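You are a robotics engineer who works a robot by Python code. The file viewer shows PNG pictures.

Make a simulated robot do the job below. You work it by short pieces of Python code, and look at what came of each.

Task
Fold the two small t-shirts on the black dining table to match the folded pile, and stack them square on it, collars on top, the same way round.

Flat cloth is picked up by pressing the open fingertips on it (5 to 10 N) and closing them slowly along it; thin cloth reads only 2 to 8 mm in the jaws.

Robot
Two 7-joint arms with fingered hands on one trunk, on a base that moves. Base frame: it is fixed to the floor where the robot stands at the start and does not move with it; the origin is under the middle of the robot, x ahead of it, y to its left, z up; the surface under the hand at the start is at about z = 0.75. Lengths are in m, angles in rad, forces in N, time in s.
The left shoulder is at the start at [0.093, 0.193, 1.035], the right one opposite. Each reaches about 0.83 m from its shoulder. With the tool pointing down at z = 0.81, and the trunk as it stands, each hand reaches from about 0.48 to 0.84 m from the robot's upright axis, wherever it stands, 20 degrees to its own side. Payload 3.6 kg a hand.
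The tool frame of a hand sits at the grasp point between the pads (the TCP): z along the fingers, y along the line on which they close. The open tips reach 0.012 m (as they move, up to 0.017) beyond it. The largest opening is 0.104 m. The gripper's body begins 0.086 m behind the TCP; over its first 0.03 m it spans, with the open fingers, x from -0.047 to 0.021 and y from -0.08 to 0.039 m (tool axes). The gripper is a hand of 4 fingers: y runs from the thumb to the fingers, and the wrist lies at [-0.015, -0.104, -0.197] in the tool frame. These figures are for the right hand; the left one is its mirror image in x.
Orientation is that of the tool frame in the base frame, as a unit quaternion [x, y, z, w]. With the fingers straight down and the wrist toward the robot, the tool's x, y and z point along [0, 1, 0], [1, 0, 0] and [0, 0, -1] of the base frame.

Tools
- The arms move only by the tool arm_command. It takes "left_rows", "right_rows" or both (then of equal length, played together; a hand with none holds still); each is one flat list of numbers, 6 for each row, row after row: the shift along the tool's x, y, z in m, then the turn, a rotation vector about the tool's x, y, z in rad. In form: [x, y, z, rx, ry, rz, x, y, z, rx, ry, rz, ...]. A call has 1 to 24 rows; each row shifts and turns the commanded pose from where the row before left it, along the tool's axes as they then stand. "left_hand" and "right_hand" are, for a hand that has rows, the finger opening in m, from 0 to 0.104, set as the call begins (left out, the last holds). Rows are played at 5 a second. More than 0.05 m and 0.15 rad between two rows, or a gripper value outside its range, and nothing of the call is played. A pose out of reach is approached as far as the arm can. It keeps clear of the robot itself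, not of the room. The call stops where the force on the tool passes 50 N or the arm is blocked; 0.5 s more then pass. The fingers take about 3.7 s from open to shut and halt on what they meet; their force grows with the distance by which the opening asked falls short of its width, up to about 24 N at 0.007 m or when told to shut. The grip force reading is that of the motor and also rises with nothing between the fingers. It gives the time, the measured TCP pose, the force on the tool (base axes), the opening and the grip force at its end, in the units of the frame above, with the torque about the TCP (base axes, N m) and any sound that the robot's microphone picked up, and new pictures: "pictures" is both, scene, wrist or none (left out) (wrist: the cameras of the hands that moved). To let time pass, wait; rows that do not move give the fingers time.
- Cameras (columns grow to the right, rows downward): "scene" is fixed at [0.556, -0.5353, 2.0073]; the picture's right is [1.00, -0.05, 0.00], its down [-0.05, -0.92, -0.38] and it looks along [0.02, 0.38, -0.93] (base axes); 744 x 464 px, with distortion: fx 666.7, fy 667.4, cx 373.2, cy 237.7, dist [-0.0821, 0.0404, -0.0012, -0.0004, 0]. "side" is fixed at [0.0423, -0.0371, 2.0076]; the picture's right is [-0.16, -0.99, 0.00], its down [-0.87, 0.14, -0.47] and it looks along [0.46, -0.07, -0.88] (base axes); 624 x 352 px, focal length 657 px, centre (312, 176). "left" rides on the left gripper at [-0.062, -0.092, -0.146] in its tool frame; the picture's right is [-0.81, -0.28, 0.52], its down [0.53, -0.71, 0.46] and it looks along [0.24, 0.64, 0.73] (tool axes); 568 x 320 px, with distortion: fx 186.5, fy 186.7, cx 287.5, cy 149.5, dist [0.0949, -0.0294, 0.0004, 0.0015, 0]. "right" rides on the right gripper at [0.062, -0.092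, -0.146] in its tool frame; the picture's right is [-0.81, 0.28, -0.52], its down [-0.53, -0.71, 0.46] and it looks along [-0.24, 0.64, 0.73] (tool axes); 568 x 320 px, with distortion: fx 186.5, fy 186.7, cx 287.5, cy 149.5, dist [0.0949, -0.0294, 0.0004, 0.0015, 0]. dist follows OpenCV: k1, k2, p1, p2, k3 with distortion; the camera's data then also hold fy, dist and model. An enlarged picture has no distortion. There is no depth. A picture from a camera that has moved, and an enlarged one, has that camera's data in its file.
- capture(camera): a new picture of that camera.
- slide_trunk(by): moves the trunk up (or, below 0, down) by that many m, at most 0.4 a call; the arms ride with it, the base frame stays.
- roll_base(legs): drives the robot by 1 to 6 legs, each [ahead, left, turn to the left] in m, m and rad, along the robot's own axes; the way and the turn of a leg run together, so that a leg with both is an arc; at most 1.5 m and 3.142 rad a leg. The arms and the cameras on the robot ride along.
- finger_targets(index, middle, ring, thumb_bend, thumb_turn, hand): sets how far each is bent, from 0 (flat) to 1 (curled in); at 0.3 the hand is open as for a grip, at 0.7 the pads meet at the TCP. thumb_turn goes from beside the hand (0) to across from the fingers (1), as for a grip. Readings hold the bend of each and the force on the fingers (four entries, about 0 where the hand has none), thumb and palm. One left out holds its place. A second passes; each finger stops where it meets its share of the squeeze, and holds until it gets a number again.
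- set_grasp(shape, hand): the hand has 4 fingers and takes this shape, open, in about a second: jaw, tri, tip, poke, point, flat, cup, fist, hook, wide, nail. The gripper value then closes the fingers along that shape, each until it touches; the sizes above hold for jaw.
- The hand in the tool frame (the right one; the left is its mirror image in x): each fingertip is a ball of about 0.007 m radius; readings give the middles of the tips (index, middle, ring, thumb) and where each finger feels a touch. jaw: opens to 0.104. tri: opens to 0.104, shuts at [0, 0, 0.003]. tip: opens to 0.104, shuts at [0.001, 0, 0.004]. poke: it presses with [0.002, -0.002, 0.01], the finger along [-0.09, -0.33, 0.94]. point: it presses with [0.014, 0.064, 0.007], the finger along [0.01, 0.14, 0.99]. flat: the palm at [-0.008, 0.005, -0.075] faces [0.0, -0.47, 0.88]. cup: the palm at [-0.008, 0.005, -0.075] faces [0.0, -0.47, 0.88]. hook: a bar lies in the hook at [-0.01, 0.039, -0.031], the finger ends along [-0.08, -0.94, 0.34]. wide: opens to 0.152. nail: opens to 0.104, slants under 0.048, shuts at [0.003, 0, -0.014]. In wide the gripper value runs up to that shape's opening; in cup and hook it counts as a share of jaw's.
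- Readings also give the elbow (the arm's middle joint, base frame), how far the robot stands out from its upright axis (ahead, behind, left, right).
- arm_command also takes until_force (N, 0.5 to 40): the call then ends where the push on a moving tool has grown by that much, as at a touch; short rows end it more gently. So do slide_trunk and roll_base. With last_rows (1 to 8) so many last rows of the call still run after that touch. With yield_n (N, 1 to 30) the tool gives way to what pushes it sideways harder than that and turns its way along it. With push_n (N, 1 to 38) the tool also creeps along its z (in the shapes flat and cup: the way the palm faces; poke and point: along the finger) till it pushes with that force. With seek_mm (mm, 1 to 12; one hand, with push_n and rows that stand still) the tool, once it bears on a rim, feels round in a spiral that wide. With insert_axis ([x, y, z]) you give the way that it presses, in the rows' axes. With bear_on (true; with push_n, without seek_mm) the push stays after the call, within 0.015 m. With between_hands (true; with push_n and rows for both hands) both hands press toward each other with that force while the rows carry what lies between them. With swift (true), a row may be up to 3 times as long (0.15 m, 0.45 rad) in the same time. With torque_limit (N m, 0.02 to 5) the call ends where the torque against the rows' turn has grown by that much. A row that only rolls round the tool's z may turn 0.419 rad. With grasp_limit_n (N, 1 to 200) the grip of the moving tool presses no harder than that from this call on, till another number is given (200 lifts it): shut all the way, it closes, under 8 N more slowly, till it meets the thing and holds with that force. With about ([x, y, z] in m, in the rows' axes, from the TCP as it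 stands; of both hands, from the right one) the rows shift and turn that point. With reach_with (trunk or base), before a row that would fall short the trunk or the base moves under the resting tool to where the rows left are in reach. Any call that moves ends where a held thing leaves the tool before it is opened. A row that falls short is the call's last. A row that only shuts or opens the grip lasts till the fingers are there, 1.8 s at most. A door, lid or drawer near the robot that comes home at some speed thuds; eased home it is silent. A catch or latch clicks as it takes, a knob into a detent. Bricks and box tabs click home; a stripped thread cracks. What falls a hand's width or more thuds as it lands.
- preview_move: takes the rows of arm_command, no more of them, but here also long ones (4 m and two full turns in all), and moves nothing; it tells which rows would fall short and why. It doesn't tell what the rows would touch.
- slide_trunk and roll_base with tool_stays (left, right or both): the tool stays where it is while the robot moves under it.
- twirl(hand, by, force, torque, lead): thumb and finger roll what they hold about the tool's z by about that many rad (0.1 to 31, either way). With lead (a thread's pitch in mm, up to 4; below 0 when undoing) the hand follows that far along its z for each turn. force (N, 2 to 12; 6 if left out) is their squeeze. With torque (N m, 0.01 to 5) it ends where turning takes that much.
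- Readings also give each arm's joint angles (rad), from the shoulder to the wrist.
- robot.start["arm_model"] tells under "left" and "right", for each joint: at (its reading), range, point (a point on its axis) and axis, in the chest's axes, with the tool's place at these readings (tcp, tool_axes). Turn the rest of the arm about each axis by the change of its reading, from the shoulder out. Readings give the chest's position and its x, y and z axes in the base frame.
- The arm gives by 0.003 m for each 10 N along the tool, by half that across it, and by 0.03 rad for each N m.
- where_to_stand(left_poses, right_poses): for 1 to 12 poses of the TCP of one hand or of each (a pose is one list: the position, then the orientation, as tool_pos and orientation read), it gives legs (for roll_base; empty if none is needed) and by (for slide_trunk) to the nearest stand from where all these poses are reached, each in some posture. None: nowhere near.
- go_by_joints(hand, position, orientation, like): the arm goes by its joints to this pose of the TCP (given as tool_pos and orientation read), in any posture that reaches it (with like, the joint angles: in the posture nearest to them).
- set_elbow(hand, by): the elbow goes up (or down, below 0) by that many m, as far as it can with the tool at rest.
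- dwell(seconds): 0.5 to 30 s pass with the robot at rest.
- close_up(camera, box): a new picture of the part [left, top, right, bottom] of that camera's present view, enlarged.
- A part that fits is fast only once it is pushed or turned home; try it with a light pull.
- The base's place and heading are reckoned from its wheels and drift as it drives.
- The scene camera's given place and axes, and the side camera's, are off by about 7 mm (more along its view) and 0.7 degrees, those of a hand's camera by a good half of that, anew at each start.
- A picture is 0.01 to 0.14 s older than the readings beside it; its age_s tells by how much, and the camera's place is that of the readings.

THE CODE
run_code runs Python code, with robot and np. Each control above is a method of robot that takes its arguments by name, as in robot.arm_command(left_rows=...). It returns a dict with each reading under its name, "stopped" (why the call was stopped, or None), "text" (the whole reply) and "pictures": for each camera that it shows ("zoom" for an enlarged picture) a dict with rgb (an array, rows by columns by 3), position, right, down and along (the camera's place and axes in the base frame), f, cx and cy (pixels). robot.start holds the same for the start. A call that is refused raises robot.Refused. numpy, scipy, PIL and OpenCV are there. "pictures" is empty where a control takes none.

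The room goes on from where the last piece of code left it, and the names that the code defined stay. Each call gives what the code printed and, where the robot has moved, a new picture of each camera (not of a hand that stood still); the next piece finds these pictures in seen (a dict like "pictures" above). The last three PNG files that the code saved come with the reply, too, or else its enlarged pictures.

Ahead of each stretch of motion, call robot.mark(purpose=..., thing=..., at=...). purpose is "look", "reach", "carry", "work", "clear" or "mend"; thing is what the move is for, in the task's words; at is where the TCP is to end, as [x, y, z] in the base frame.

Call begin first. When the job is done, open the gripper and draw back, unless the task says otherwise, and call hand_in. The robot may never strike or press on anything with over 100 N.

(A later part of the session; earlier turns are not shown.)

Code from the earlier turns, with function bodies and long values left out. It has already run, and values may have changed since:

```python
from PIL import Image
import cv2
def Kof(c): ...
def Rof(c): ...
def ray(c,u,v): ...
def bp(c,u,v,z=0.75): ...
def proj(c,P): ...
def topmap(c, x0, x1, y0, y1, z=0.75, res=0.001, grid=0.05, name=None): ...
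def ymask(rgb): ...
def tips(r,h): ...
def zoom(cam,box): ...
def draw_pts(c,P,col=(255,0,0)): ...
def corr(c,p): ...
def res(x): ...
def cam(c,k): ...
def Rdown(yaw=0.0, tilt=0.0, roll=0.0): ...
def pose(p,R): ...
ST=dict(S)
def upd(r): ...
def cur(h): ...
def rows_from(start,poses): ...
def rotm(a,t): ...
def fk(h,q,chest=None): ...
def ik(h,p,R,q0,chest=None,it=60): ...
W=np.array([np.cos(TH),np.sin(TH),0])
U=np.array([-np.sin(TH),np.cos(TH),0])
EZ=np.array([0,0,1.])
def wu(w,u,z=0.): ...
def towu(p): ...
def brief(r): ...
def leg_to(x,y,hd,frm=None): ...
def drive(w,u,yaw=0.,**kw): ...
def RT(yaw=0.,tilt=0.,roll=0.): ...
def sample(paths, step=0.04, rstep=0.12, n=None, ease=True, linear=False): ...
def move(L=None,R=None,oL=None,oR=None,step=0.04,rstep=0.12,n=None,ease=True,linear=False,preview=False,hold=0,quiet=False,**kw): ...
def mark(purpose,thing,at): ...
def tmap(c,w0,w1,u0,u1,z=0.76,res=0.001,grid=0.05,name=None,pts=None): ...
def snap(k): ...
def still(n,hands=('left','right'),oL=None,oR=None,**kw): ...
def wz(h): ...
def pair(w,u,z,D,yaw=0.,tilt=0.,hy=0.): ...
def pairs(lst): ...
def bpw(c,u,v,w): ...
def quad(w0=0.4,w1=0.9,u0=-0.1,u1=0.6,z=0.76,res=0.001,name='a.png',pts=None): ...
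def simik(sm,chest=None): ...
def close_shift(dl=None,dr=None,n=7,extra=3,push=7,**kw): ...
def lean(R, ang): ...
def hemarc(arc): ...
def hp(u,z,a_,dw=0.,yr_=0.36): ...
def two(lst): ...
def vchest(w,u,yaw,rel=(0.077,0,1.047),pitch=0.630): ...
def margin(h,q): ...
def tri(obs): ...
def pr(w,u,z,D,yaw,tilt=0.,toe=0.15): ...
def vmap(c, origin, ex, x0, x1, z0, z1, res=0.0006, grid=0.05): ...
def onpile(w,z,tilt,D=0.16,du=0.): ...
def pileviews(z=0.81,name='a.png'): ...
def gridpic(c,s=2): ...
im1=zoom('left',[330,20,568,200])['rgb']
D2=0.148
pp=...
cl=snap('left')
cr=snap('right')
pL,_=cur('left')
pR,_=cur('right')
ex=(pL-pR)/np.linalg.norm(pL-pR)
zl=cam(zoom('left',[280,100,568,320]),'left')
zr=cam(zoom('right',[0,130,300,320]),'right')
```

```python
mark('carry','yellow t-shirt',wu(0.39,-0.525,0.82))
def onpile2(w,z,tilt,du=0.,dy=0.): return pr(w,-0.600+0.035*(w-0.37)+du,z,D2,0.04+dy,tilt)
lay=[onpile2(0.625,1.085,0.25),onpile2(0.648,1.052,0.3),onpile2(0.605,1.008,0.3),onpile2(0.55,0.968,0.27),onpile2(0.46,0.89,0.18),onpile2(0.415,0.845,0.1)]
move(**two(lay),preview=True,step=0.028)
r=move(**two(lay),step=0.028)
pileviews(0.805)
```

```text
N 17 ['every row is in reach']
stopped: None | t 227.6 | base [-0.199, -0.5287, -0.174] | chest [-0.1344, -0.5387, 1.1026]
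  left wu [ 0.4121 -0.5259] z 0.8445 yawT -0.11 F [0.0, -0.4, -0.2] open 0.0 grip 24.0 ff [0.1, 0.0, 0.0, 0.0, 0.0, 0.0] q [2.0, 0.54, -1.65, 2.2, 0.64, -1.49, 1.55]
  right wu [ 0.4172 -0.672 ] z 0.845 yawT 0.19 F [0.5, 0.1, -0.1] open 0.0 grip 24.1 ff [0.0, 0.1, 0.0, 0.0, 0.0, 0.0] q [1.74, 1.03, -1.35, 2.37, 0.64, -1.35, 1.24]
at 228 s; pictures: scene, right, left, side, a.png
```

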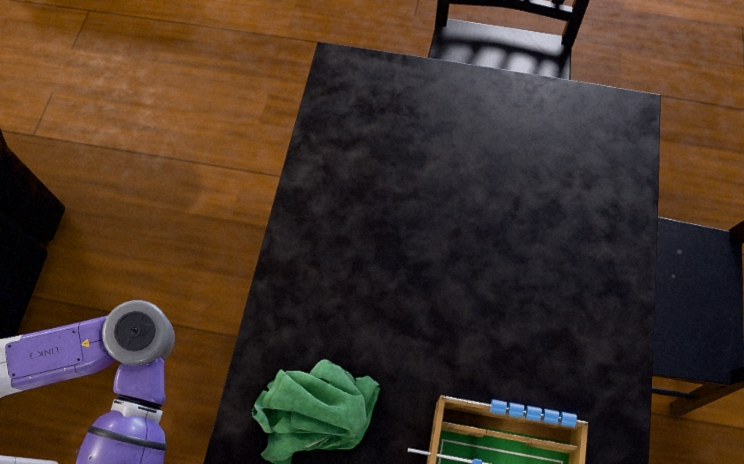

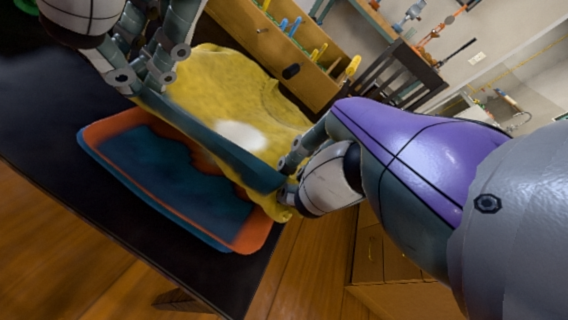

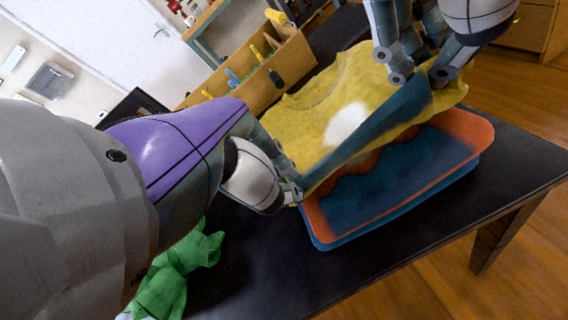

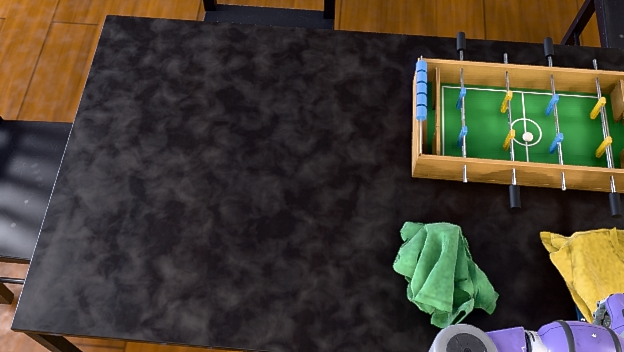

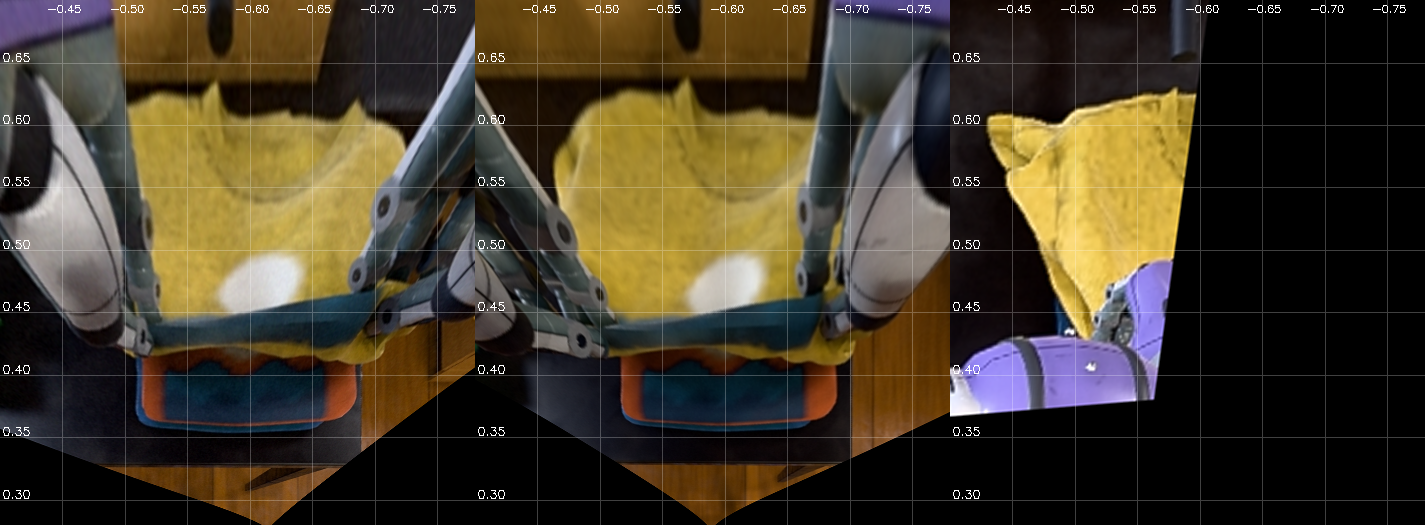

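```python
z=cam(zoom('side',[520,205,624,330]),'side'); Image.fromarray(cv2.resize(z['rgb'],None,fx=1.6,fy=1.6)).save('a.png')
Image.fromarray(np.hstack([zoom('left',[240,20,500,260])['rgb'],zoom('right',[70,20,330,260])['rgb']])).save('b.png')
```

```text
at 228 s; pictures: a.png, b.png
```

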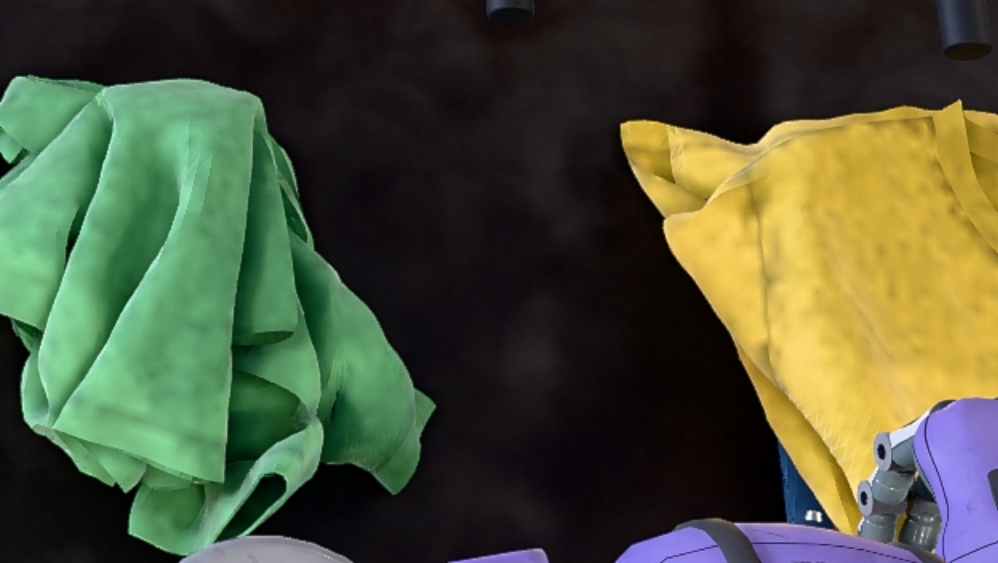

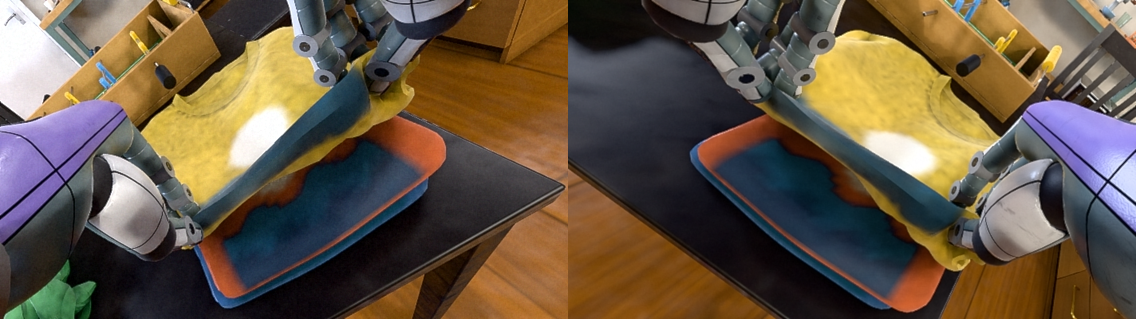

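```python
mark('mend','yellow t-shirt',wu(0.5,0.2,0.78))
pp=two([onpile2(0.48,0.92,0.15),onpile2(0.56,1.03,0.22),onpile2(0.56,1.14,0.3)])
r=move(**pp,step=0.035)
# offline check of the drag-lay and of the next grasp
def chest6(w,u,yaw): return vchest(w,u,yaw,rel=(0.066,0,1.103),pitch=0.577)
def chk(ch,L,R_,q0=None):
    o=[]
    for h,ps in(('left',L),('right',R_)):
        q=q0 or [2.0,0.7,-1.4,1.8,0.9,-1.3,1.0]; s=''
        for p,R in ps:
            q,e,er=ik(h,p,R,q,ch,it=40); s+=' %s'%('%.2f'%margin(h,q) if e<0.002 and er<0.02 else 'X%.3f'%(e+0.2*er))
        o.append(h+s)
    return o
ax_=np.radians(-40)
for bw,bu,hd in((0.05,0.40,-25),(0.10,0.40,-25),(0.10,0.45,-30),(0.13,0.42,-25)):
    ch=chest6(bw,bu,np.radians(hd))
    pp=two([pr(0.60,0.28,1.27,0.22,ax_,0.5),pr(0.50,0.37,1.25,0.22,ax_,0.3),pr(0.65,0.24,1.0,0.22,ax_,0.2),pr(0.80,0.11,0.775,0.22,ax_,0.1)])
    print(bw,bu,hd,chk(ch,pp['L'],pp['R']))
```

```text
stopped: None | t 230.8 | base [-0.199, -0.5287, -0.174] | chest [-0.1346, -0.5386, 1.1041]
  left wu [ 0.5579 -0.5181] z 1.1407 yawT -0.11 F [-0.4, -0.6, -0.3] open 0.0 grip 24.1 ff [0.0, 0.1, 0.0, 0.0, 0.1, 0.0] q [2.46, 0.4, -1.34, 1.57, 1.07, -1.4, 1.0]
  right wu [ 0.5629 -0.6674] z 1.1413 yawT 0.19 F [0.3, 0.1, -0.5] open 0.0 grip 23.9 ff [0.0, 0.0, 0.0, 0.0, 0.0, 0.0] q [2.3, 0.74, -1.1, 1.72, 1.07, -1.46, 0.78]
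0.05 0.4 -25 ['left 0.60 0.33 0.86 X0.063', 'right 0.16 X0.016 0.44 0.38']
0.1 0.4 -25 ['left 0.55 0.28 0.64 X0.010', 'right 0.10 X0.050 0.39 0.68']
0.1 0.45 -30 ['left 0.52 0.25 0.64 X0.017', 'right 0.18 X0.011 0.46 0.54']
0.13 0.42 -25 ['left 0.52 0.26 0.54 0.54', 'right 0.08 X0.062 0.36 0.81']
at 231 s; pictures: scene, right, left, side
```

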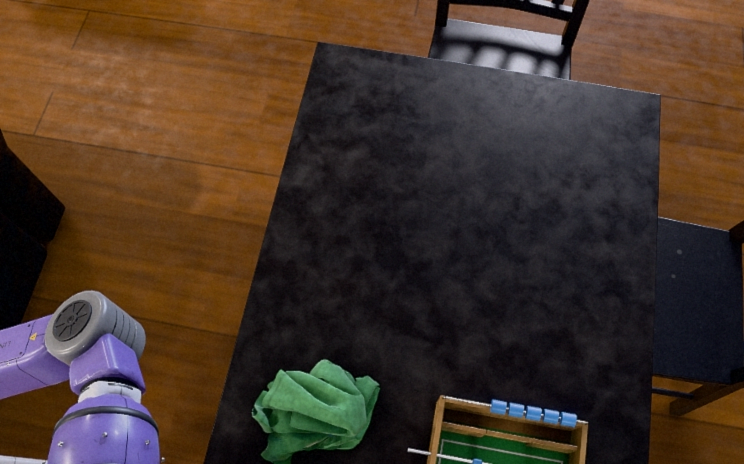

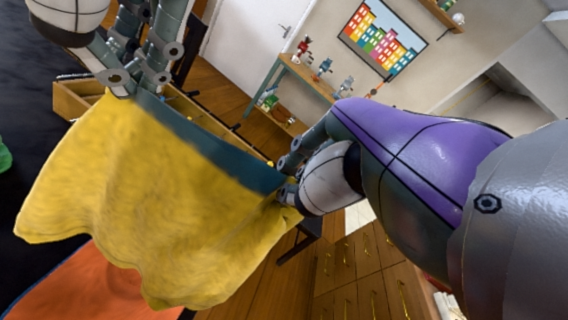

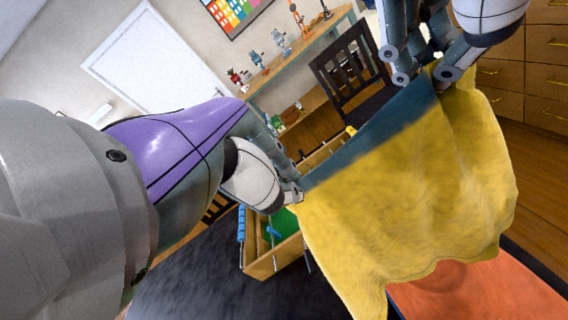

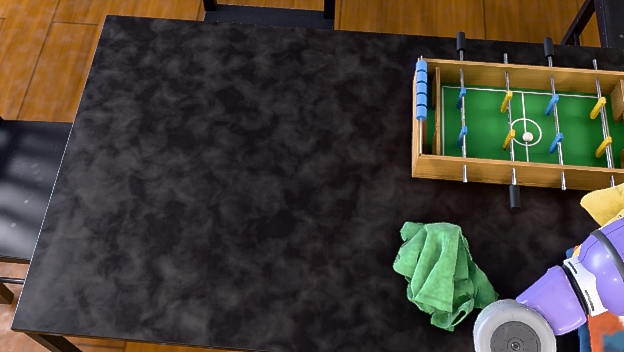

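```python
for bw,bu,hd in((0.08,-0.08,30),(0.10,-0.08,35),(0.10,-0.12,35),(0.12,-0.10,35)):
  for ya in(1.57,1.35):
    ch=chest6(bw,bu,np.radians(hd)); d_=np.array([np.cos(ya),np.sin(ya)]); e_=np.array([0.63,0.26])
    pp=two([pr(*(e_-d_*s),z_,0.148,ya,t_,0.17) for s,z_,t_ in((0.25,1.04,0.1),(0.15,0.92,0.05),(0.0,0.78,0.0))])
    print(bw,bu,hd,ya,chk(ch,pp['L'],pp['R']))
```

```text
0.08 -0.08 30 1.57 ['left X0.028 0.26 0.36', 'right 0.51 0.71 X0.019']
0.08 -0.08 30 1.35 ['left 0.14 0.30 0.44', 'right 0.68 0.86 0.56']
0.1 -0.08 35 1.57 ['left X0.061 0.19 0.36', 'right 0.54 0.75 0.61']
0.1 -0.08 35 1.35 ['left 0.14 0.30 0.44', 'right 0.66 0.80 0.81']
0.1 -0.12 35 1.57 ['left 0.03 0.27 0.39', 'right 0.56 0.76 X0.011']
0.1 -0.12 35 1.35 ['left 0.16 0.31 0.48', 'right 0.69 0.88 0.64']
0.12 -0.1 35 1.57 ['left 0.02 0.27 0.36', 'right 0.58 0.78 0.61']
0.12 -0.1 35 1.35 ['left 0.14 0.30 0.44', 'right 0.59 0.75 0.77']
at 231 s; pictures: none, as the robot has not moved
```

```python
r=drive(0.10,-0.08,np.radians(30))
ya=1.35; d_=np.array([np.cos(ya),np.sin(ya)]); e_=np.array([0.62,0.26])
pp=two([pr(0.61,0.12,1.11,0.148,0.95,0.2,0.17)]+[pr(*(e_-d_*s),z_,0.148,ya,t_,0.17) for s,z_,t_ in((0.275,1.035,0.1),(0.235,0.985,0.08),(0.13,0.895,0.05),(0.03,0.805,0.0),(0.0,0.782,0.0))])
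sm=move(**pp,preview=True,step=0.03,rstep=0.1)
```

```text
stopped: None | t 237.5 | base [0.0693, -0.1134, 0.276] | chest [0.1336, -0.0951, 1.1042]
  left wu [0.6401 0.2167] z 1.1405 yawT 0.34 F [-0.2, -0.8, -0.7] open 0.0 grip 24.3 ff [0.0, 0.1, 0.0, 0.1, 0.1, 0.0] q [2.46, 0.4, -1.34, 1.57, 1.07, -1.4, 1.0]
  right wu [0.7095 0.0849] z 1.1409 yawT 0.64 F [-0.1, 0.4, -0.3] open 0.0 grip 23.8 ff [0.0, 0.1, 0.0, 0.0, 0.1, 0.1] q [2.3, 0.74, -1.1, 1.73, 1.07, -1.47, 0.78]
N 28 ['every row is in reach']
at 238 s; pictures: scene, right, left, side
```

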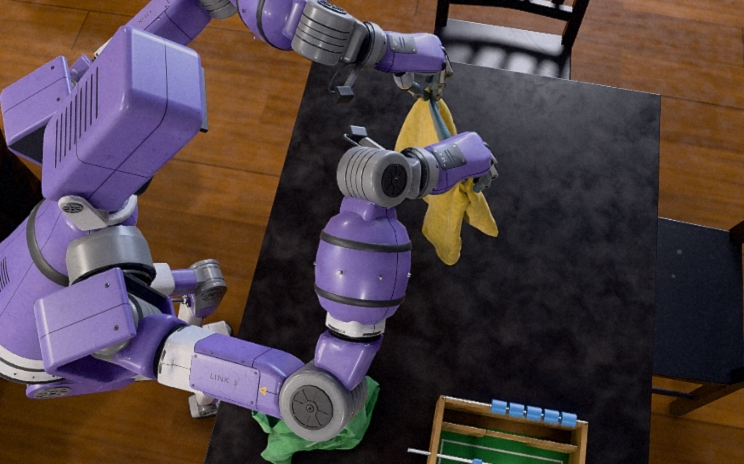

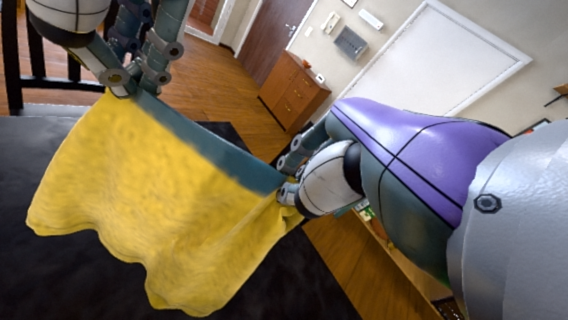

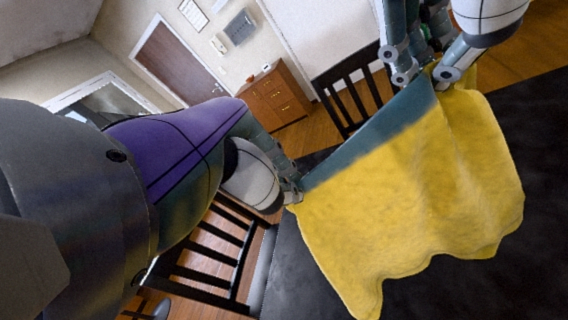

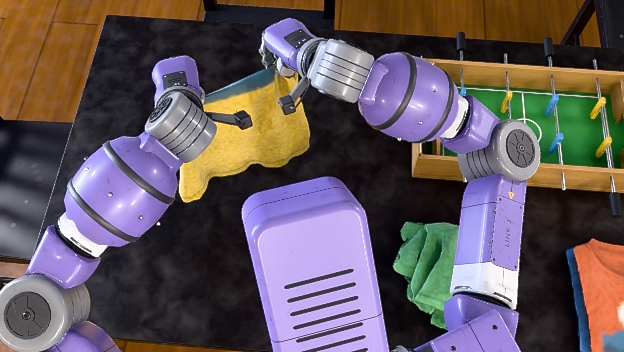

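```python
e_=np.array([0.622,0.275])
pp=two([pr(0.61,0.11,1.10,0.148,0.95,0.2,0.17)]+[pr(*(e_-d_*s),z_,0.148,ya,t_,0.17) for s,z_,t_ in((0.295,1.01,0.08),(0.275,0.968,0.05),(0.21,0.943,0.03),(0.12,0.872,0.0),(0.03,0.80,-0.05),(0.0,0.785,-0.08))])
sm=move(**pp,preview=True,step=0.03,rstep=0.1)
r=move(**pp,step=0.03,rstep=0.1)
quad(0.35,0.85,-0.1,0.45,res=0.0009,z=0.765)
```

```text
N 28 ['every row is in reach']
stopped: None | t 245.9 | base [0.0694, -0.1131, 0.276] | chest [0.1337, -0.0948, 1.1045]
  left wu [0.549  0.2923] z 0.7845 yawT 1.18 F [0.4, -0.9, 0.4] open 0.0 grip 23.7 ff [0.0, 0.0, 0.1, 0.0, 0.0, 0.0] q [2.23, 0.43, -2.02, 1.63, 1.07, -1.36, 2.0]
  right wu [0.6941 0.2593] z 0.785 yawT 1.52 F [-0.1, 0.0, 0.3] open 0.0 grip 23.8 ff [0.1, 0.0, 0.1, 0.1, 0.1, 0.0] q [1.89, -0.01, -1.19, 0.44, 1.48, -1.04, -0.71]
at 246 s; pictures: scene, right, left, side, a.png
```

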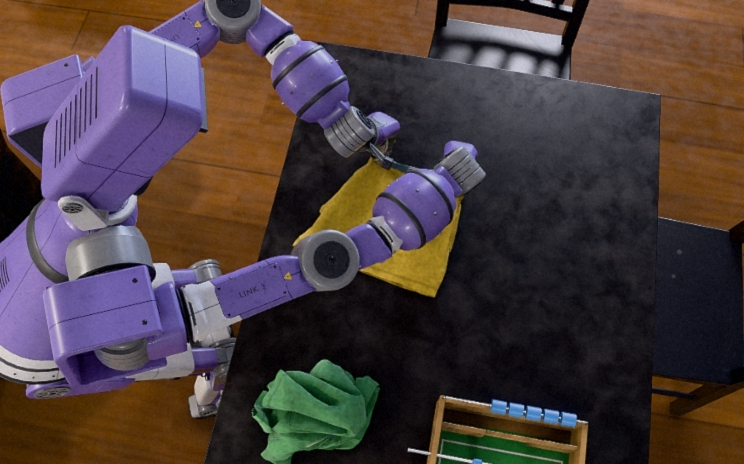

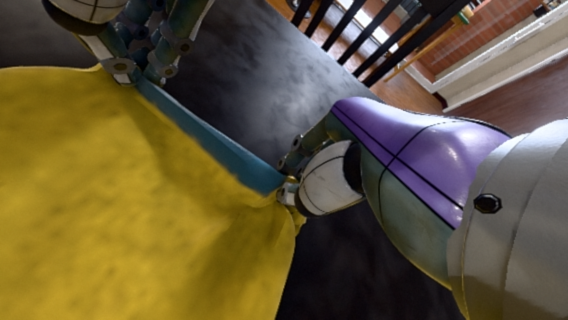

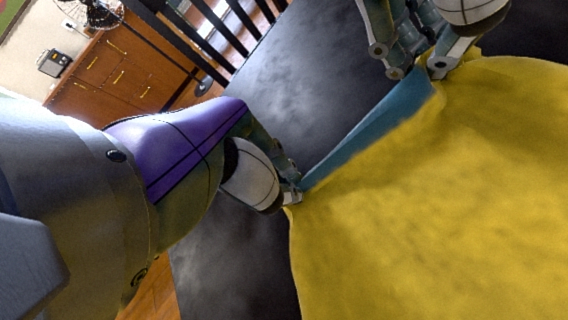

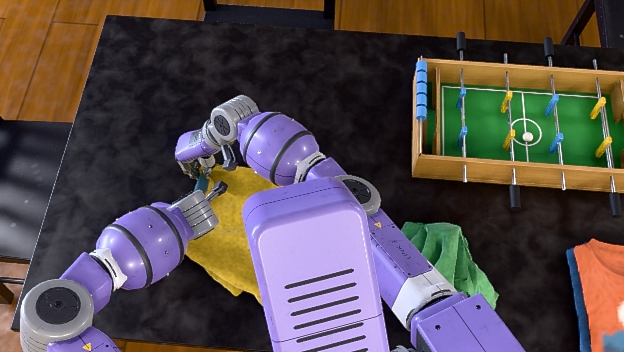

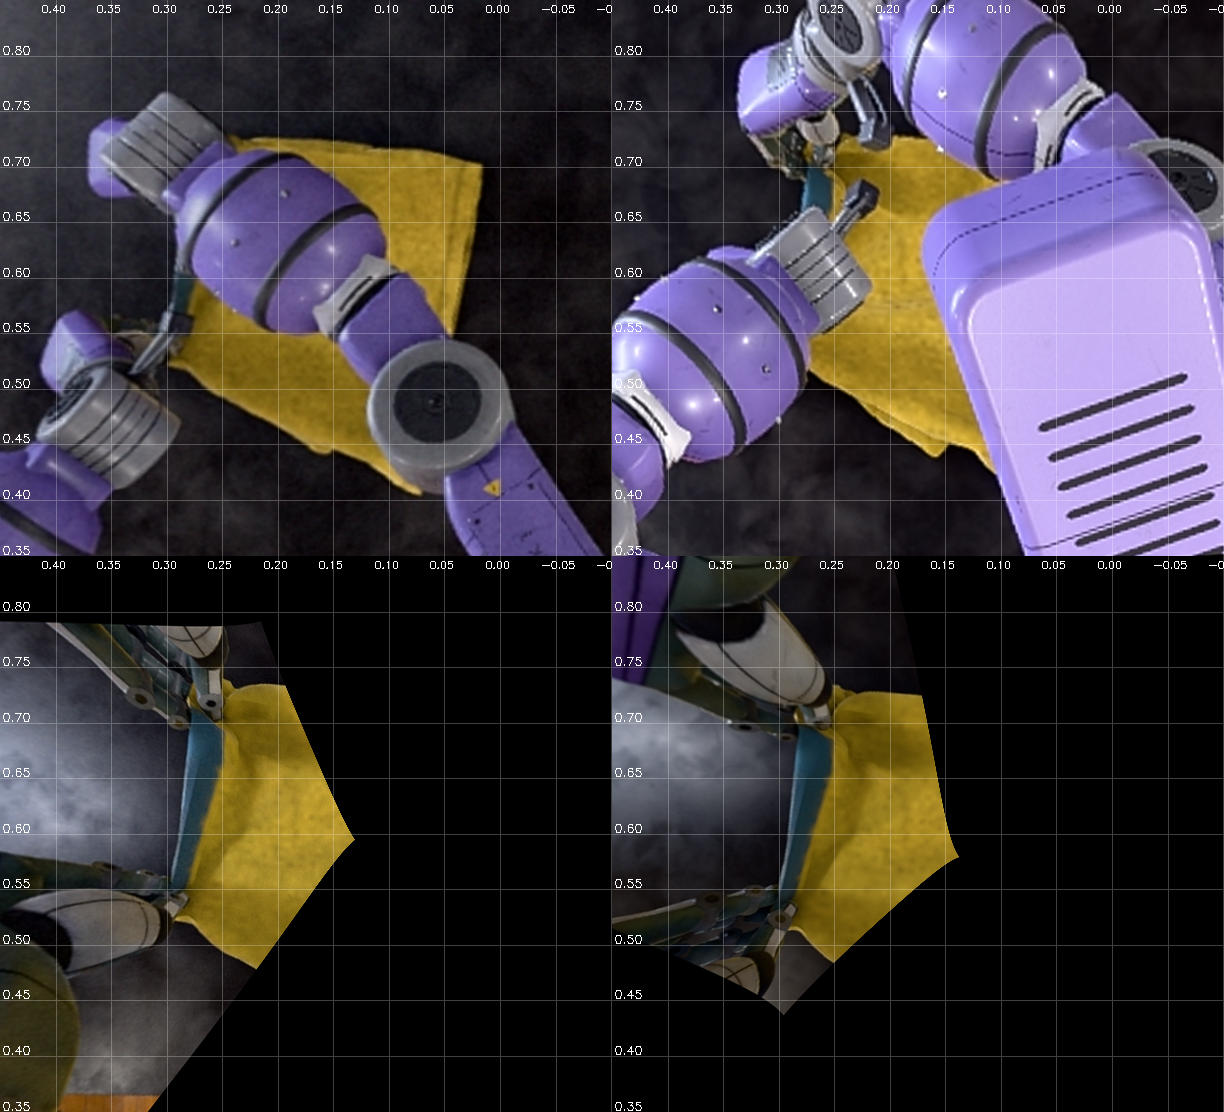

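```python
mark('reach','yellow t-shirt',wu(0.44,0.09,0.77))
pL,RL=cur('left'); pR,RR=cur('right'); dd=wu(*d_)
r=move(L=[(pL+0.015*dd+0.003*EZ,RL)],R=[(pR+0.012*dd+0.003*EZ,RR)],oL=0.04,oR=0.04,n=5,ease=False,quiet=True)
pp=dict(L=[(pL+0.012*dd+0.05*EZ,RL),(wu(0.47,0.16,0.89),RT(0.85))],R=[(pR+0.008*dd+0.05*EZ,RR),(wu(0.69,0.10,0.89),RT(1.5))])
move(**pp,preview=True)
r=move(**pp,step=0.035)
quad(0.35,0.8,-0.08,0.38,res=0.0008,z=0.76)
```

```text
N 7 ['every row is in reach']
stopped: None | t 249.7 | base [0.0694, -0.1131, 0.276] | chest [0.1338, -0.0945, 1.1041]
  left wu [0.4692 0.1599] z 0.89 yawT 0.86 F [0.1, -0.5, 0.1] open 0.0399 grip 0.0 ff [0.1, 0.1, 0.0, 0.1, 0.0, 0.0] q [2.48, 0.39, -1.91, 2.23, 1.15, -1.58, 2.19]
  right wu [0.6911 0.101 ] z 0.8901 yawT 1.50 F [0.3, 0.0, -0.3] open 0.0409 grip 0.1 ff [0.0, 0.0, 0.1, 0.0, 0.0, 0.0] q [1.86, 0.71, -1.13, 1.47, 1.51, -1.17, -0.32]
at 250 s; pictures: scene, right, left, side, a.png
```

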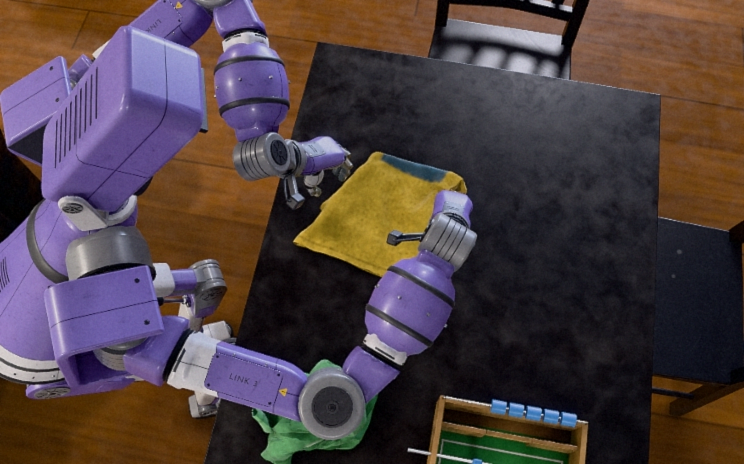

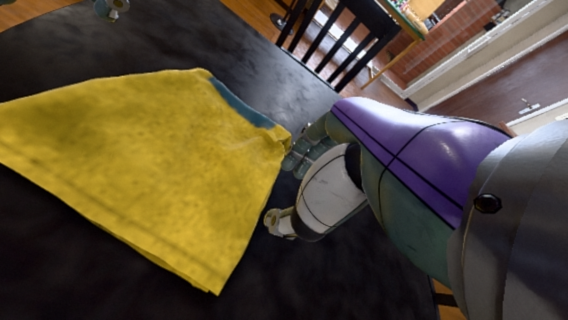

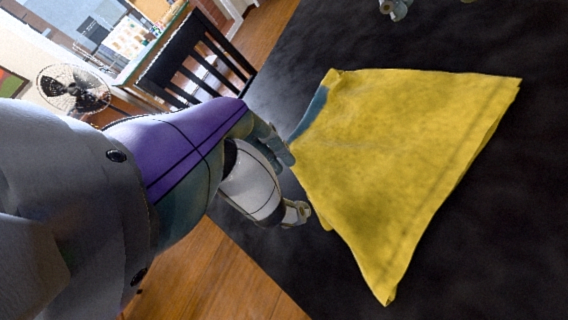

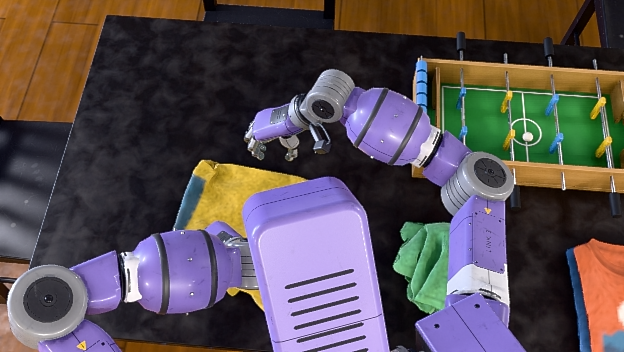

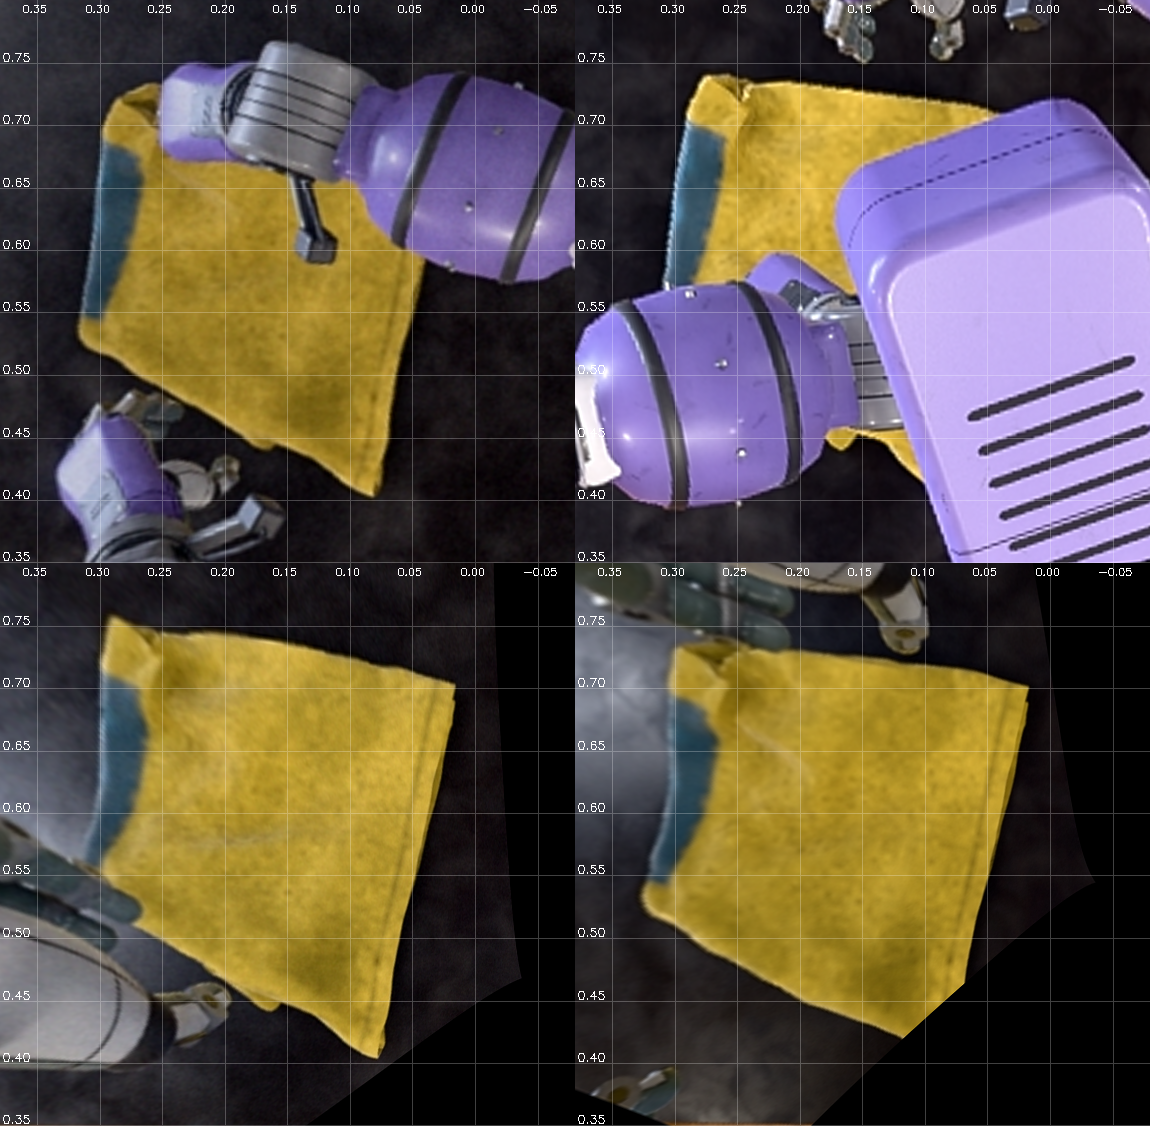

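```python
gL=wu(0.447,0.106); gR=wu(0.672,0.055); yL,yR=0.95,1.45
pp=dict(L=[(gL+0.81*EZ,RT(yL)),(gL+0.778*EZ,RT(yL))],R=[(gR+0.81*EZ,RT(yR)),(gR+0.778*EZ,RT(yR))])
sm=move(L=pp['L']+[(gL+0.764*EZ,RT(yL))],R=pp['R']+[(gR+0.764*EZ,RT(yR))],preview=True); simik(sm)
```

```text
N 5 ['every row is in reach']
left worst 0.000 min [ 2.07  0.18 -1.98  2.14  0.86 -1.77  2.27] max [ 2.39  0.34 -1.87  2.24  1.11 -1.67  2.49]
right worst 0.000 min [ 1.57  0.77 -1.15  1.54  1.4  -1.14 -0.33] max [ 1.81  0.87 -1.13  1.64  1.5  -0.93 -0.28]
at 250 s; pictures: scene, side
```

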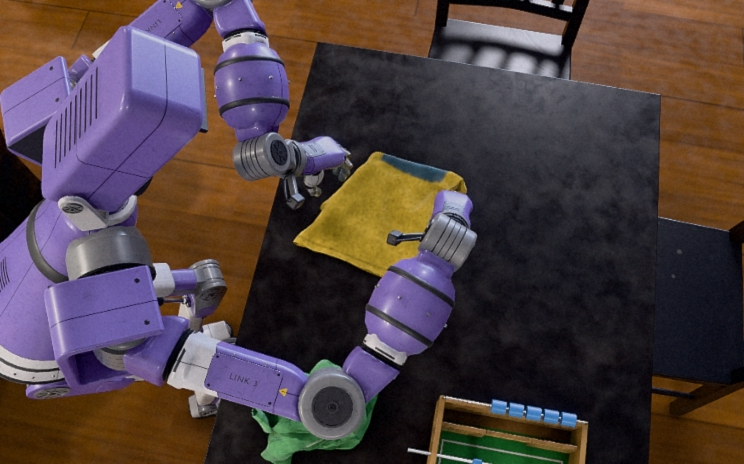

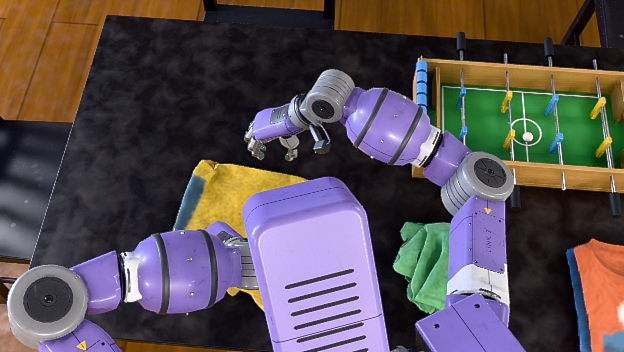

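```python
r=move(**pp,oL=0.044,oR=0.044,step=0.025,quiet=True)
r=still(6,push_n=7)
r=still(3,oL=0.0,oR=0.0,push_n=7)
for h in('left','right'): print(ST[h+'_fingertips'])
Image.fromarray(np.hstack([wz('left'),wz('right')])).save('b.png')
mark('mend','yellow t-shirt',wu(0.55,0.35,1.26))
pL,RL=cur('left'); pR,RR=cur('right'); print(np.linalg.norm(pL-pR))
lat=(pL-pR)/np.linalg.norm(pL-pR)
r=move(L=[(pL+0.03*EZ+0.005*dd-0.001*lat,RL),(pL+0.10*EZ+0.05*dd-0.002*lat,RL)],R=[(pR+0.03*EZ+0.005*dd+0.001*lat,RR),(pR+0.10*EZ+0.05*dd+0.002*lat,RR)],step=0.02)
```

```text
stopped: None | t 253.2 | base [0.0694, -0.1131, 0.276] | chest [0.1337, -0.0945, 1.102]
  left wu [0.4472 0.1057] z 0.7658 yawT 0.95 F [0.5, 0.0, 2.3] open 0.0441 grip 0.1 ff [0.0, 0.0, 0.1, 0.0, 0.0, 0.0] q [2.21, 0.13, -2.09, 2.14, 0.96, -1.64, 2.55]
  right wu [0.6721 0.0557] z 0.7656 yawT 1.45 F [-0.6, 0.3, 5.2] open 0.0437 grip 0.1 ff [0.0, 0.0, 0.1, 0.0, 0.1, 0.0] q [1.61, 0.85, -1.19, 1.58, 1.42, -0.91, -0.33]
stopped: None | t 256.8 | base [0.0695, -0.1131, 0.276] | chest [0.1335, -0.0945, 1.102]
  left wu [0.4475 0.1055] z 0.7641 yawT 0.95 F [0.0, 0.1, 6.4] open 0.0 grip 24.0 ff [0.0, 0.0, 0.1, 0.0, 0.1, 0.0] q [2.21, 0.13, -2.09, 2.14, 0.95, -1.64, 2.55]
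  right wu [0.6725 0.0561] z 0.7661 yawT 1.45 F [1.3, 0.1, 6.9] open 0.0 grip 23.7 ff [0.1, 0.0, 0.1, 0.1, 0.0, 0.0] q [1.61, 0.85, -1.19, 1.58, 1.41, -0.91, -0.33]
[[-0.0075, 0.0027, 0.0045], [0.0099, 0.0057, 0.003], [0.0284, 0.0005, 0.0], [0.0023, -0.0086, 0.0031]]
[[0.006, 0.0014, 0.0042], [-0.0083, 0.0033, 0.0038], [-0.0278, 0.0004, 0.0007], [-0.0004, -0.0152, 0.004]]
0.2304187492371226
stopped: None | t 260.0 | base [0.0694, -0.1131, 0.276] | chest [0.1338, -0.0944, 1.1039]
  left wu [0.4591 0.1549] z 0.861 yawT 0.95 F [0.0, -0.3, 0.5] open 0.0 grip 23.9 ff [0.1, 0.1, 0.1, 0.1, 0.0, 0.0] q [2.41, 0.34, -1.94, 2.22, 1.12, -1.64, 2.33]
  right wu [0.6812 0.1045] z 0.8618 yawT 1.45 F [0.1, 0.2, -0.2] open 0.0 grip 24.0 ff [0.0, 0.0, 0.0, 0.1, 0.0, 0.0] q [1.8, 0.72, -1.14, 1.52, 1.44, -1.11, -0.24]
at 260 s; pictures: scene, right, left, side, b.png
```

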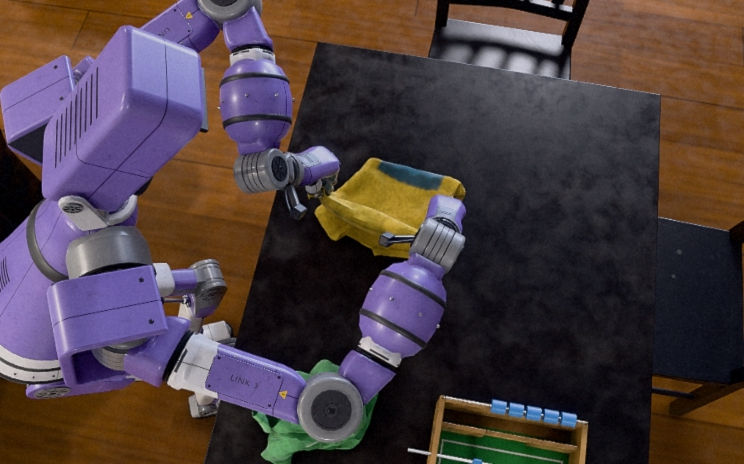

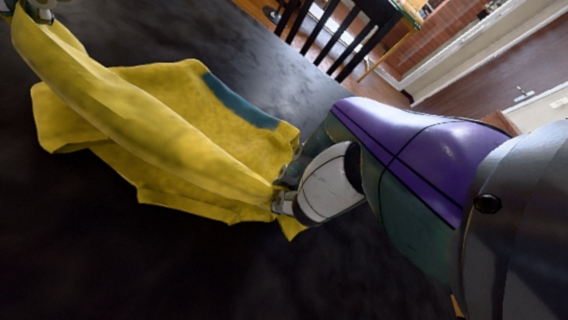

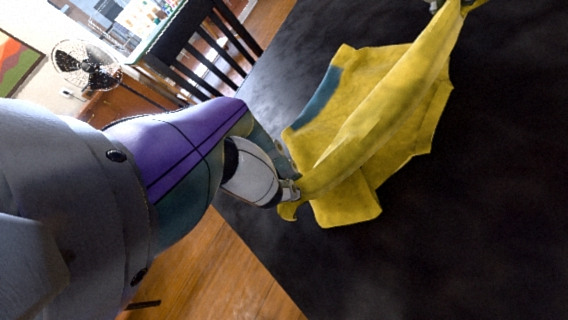

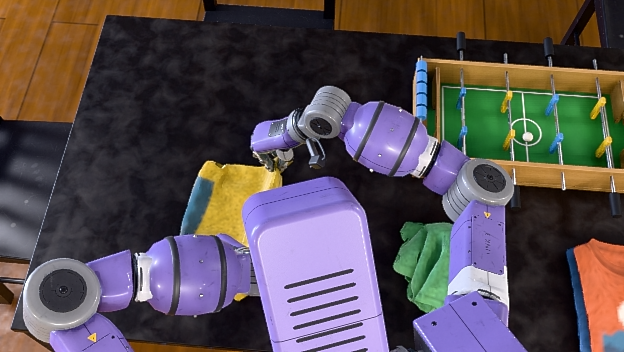

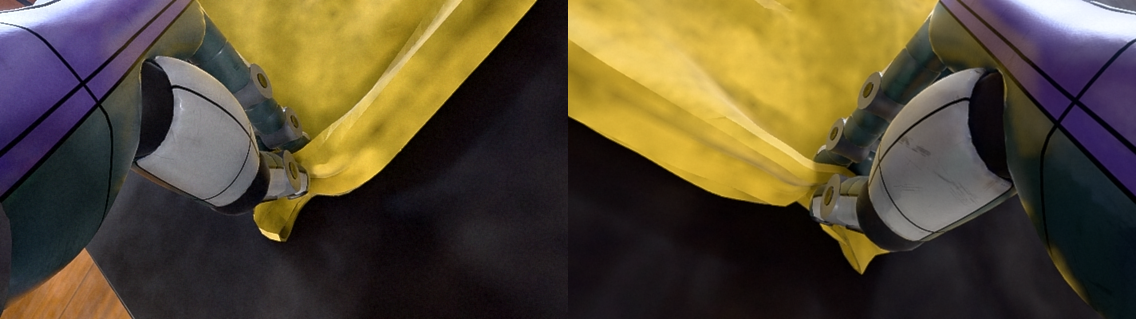

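```python
D3=0.227
def pr3(w,u,z,yaw,tilt,tl=-0.40,tr=0.10,D=None):
    D=D or D3; d=np.cos(yaw)*U-np.sin(yaw)*W; c=wu(w,u,z)
    return (c+d*D/2,RT(yaw+tl,tilt)),(c-d*D/2,RT(yaw+tr,tilt))
pp=two([pr3(0.60,0.21,1.0,1.25,0.15),pr3(0.63,0.20,1.15,0.9,0.35,-0.35),pr3(0.68,0.205,1.29,0.48,0.6,-0.3)])
move(**pp,preview=True)
r=move(**pp,step=0.032,rstep=0.1)
Image.fromarray(zoom('side',[60,0,400,230])['rgb']).save('b.png')
```

```text
N 15 ['every row is in reach']
stopped: None | t 264.5 | base [0.0694, -0.1131, 0.276] | chest [0.1339, -0.0946, 1.1044]
  left wu [0.6271 0.3058] z 1.2904 yawT 0.19 F [-0.2, -0.3, -0.1] open 0.0 grip 23.8 ff [0.0, 0.0, 0.0, 0.1, 0.1, 0.1] q [2.65, 0.59, -1.33, 1.4, 1.26, -1.07, 0.61]
  right wu [0.7331 0.1044] z 1.2895 yawT 0.58 F [0.1, 0.1, -0.2] open 0.0 grip 24.2 ff [0.0, 0.0, 0.0, 0.0, 0.1, 0.1] q [2.49, 0.6, -1.05, 1.5, 0.92, -1.41, 0.72]
at 265 s; pictures: scene, right, left, side, b.png
```

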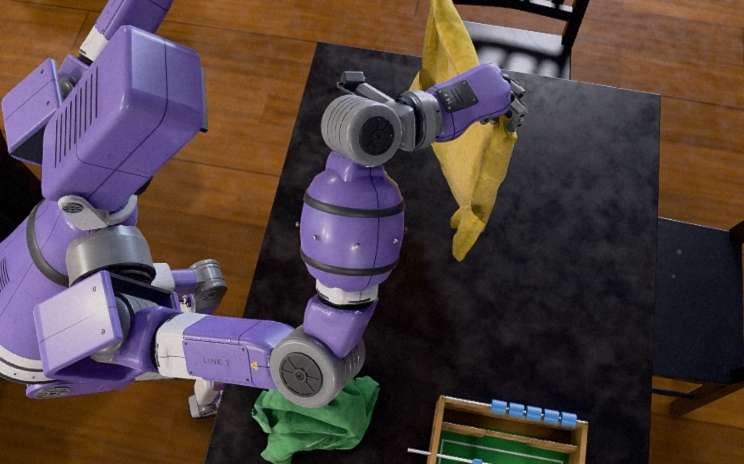

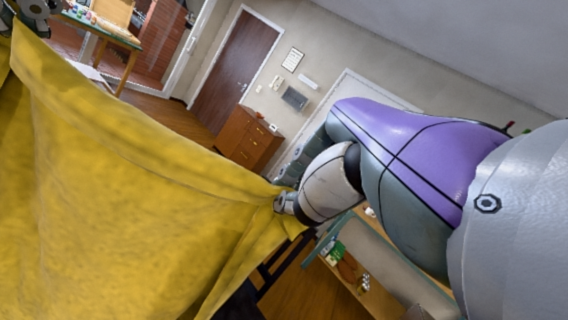

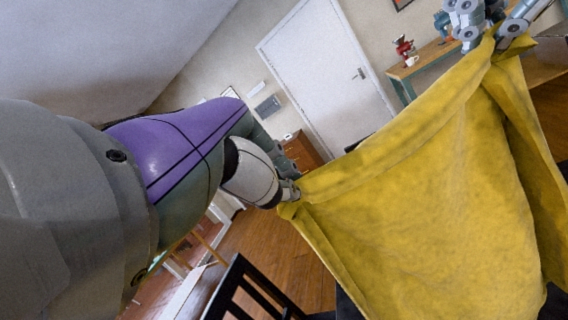

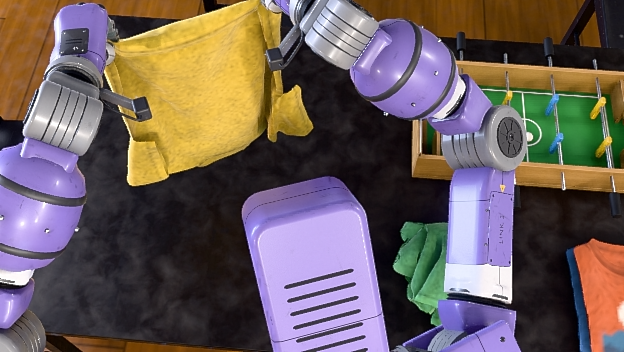

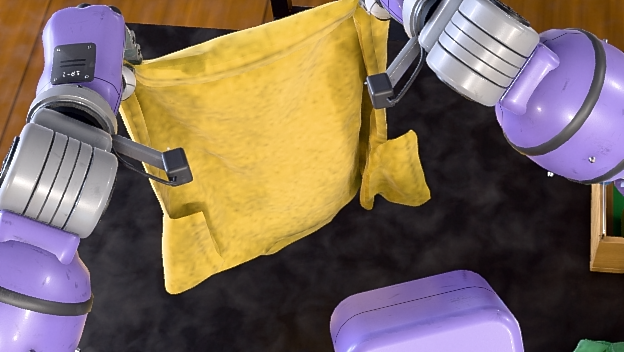

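```python
r=drive(0.05,0.47,np.radians(-25))
ya=np.radians(-32); d_=np.array([np.cos(ya),np.sin(ya)]); e_=np.array([0.45,0.295])
for smax in(0.36,0.39,0.41):
    pp=two([pr3(*(e_+d_*s),z_,ya,t_,-0.3) for s,z_,t_ in((smax-0.04,1.275,0.75),(smax,1.235,0.85),(smax-0.05,1.185,0.75),(smax-0.11,1.135,0.6),(0.16,0.965,0.35),(0.04,0.815,0.1),(0.0,0.778,0.0))])
    print(smax); move(**pp,preview=True)
```

```text
stopped: None | t 274.4 | base [0.1578, 0.4416, -0.66] | chest [0.2126, 0.4019, 1.1044]
  left wu [0.6863 0.2757] z 1.2903 yawT -0.75 F [-0.5, -0.1, -0.3] open 0.0 grip 24.7 ff [0.1, 0.0, 0.0, 0.0, 0.0, 0.0] q [2.65, 0.59, -1.33, 1.4, 1.25, -1.07, 0.61]
  right wu [0.5869 0.0704] z 1.2897 yawT -0.36 F [0.1, 0.0, -0.2] open 0.0 grip 24.7 ff [0.1, 0.0, 0.0, 0.1, 0.1, 0.0] q [2.49, 0.6, -1.05, 1.5, 0.92, -1.4, 0.72]
0.36
N 22 ['every row is in reach']
0.39
N 24 ['every row is in reach']
0.41
N 24 ['left hand would fall short: row 5, 6, 24 (row 5: the arm is stretched; short by 0.009 m and 0.017 rad; another posture of the arm reaches the last pose; with reach_with the robot looks for a place from which the rows are in reach)']
at 275 s; pictures: scene, right, left, side
```

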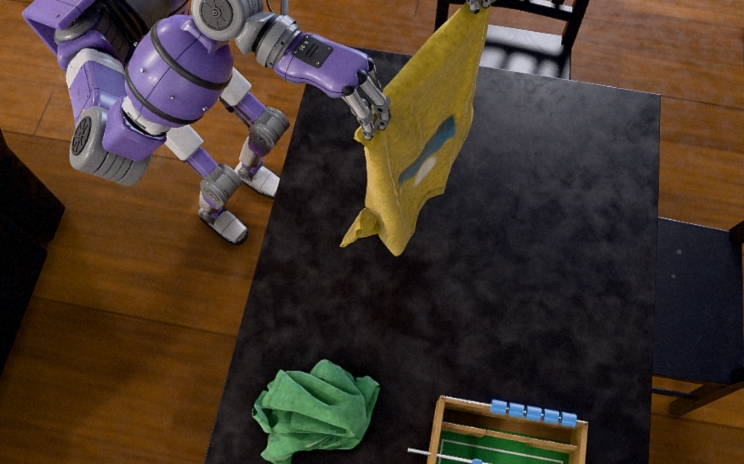

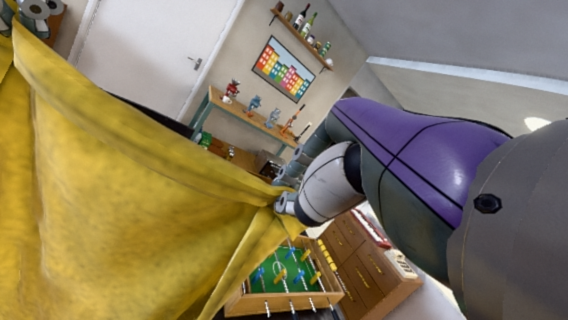

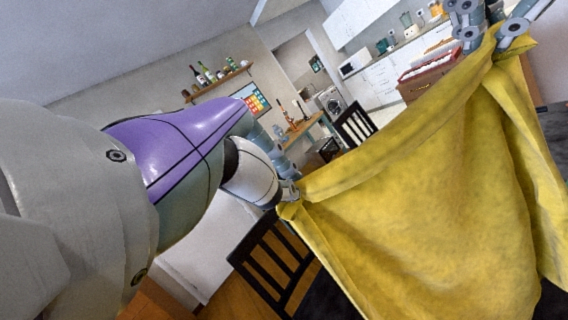

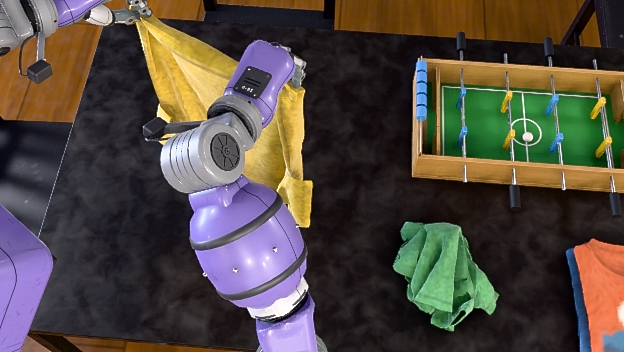

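```python
brief(ST)
from PIL import Image
s=robot.capture(camera='scene'); d=robot.capture(camera='side')
Image.fromarray(s['pictures']['scene']['rgb']).resize((1488,928)).save('a.png')
Image.fromarray(d['pictures']['side']['rgb']).resize((1248,704)).save('b.png')
```

```text
stopped: None | t 274.4 | base [0.1578, 0.4416, -0.66] | chest [0.2126, 0.4019, 1.1044]
  left wu [0.6863 0.2757] z 1.2903 yawT -0.75 F [-0.5, -0.1, -0.3] open 0.0 grip 24.7 ff [0.1, 0.0, 0.0, 0.0, 0.0, 0.0] q [2.65, 0.59, -1.33, 1.4, 1.25, -1.07, 0.61]
  right wu [0.5869 0.0704] z 1.2897 yawT -0.36 F [0.1, 0.0, -0.2] open 0.0 grip 24.7 ff [0.1, 0.0, 0.0, 0.1, 0.1, 0.0] q [2.49, 0.6, -1.05, 1.5, 0.92, -1.4, 0.72]
at 275 s; pictures: a.png, b.png
```

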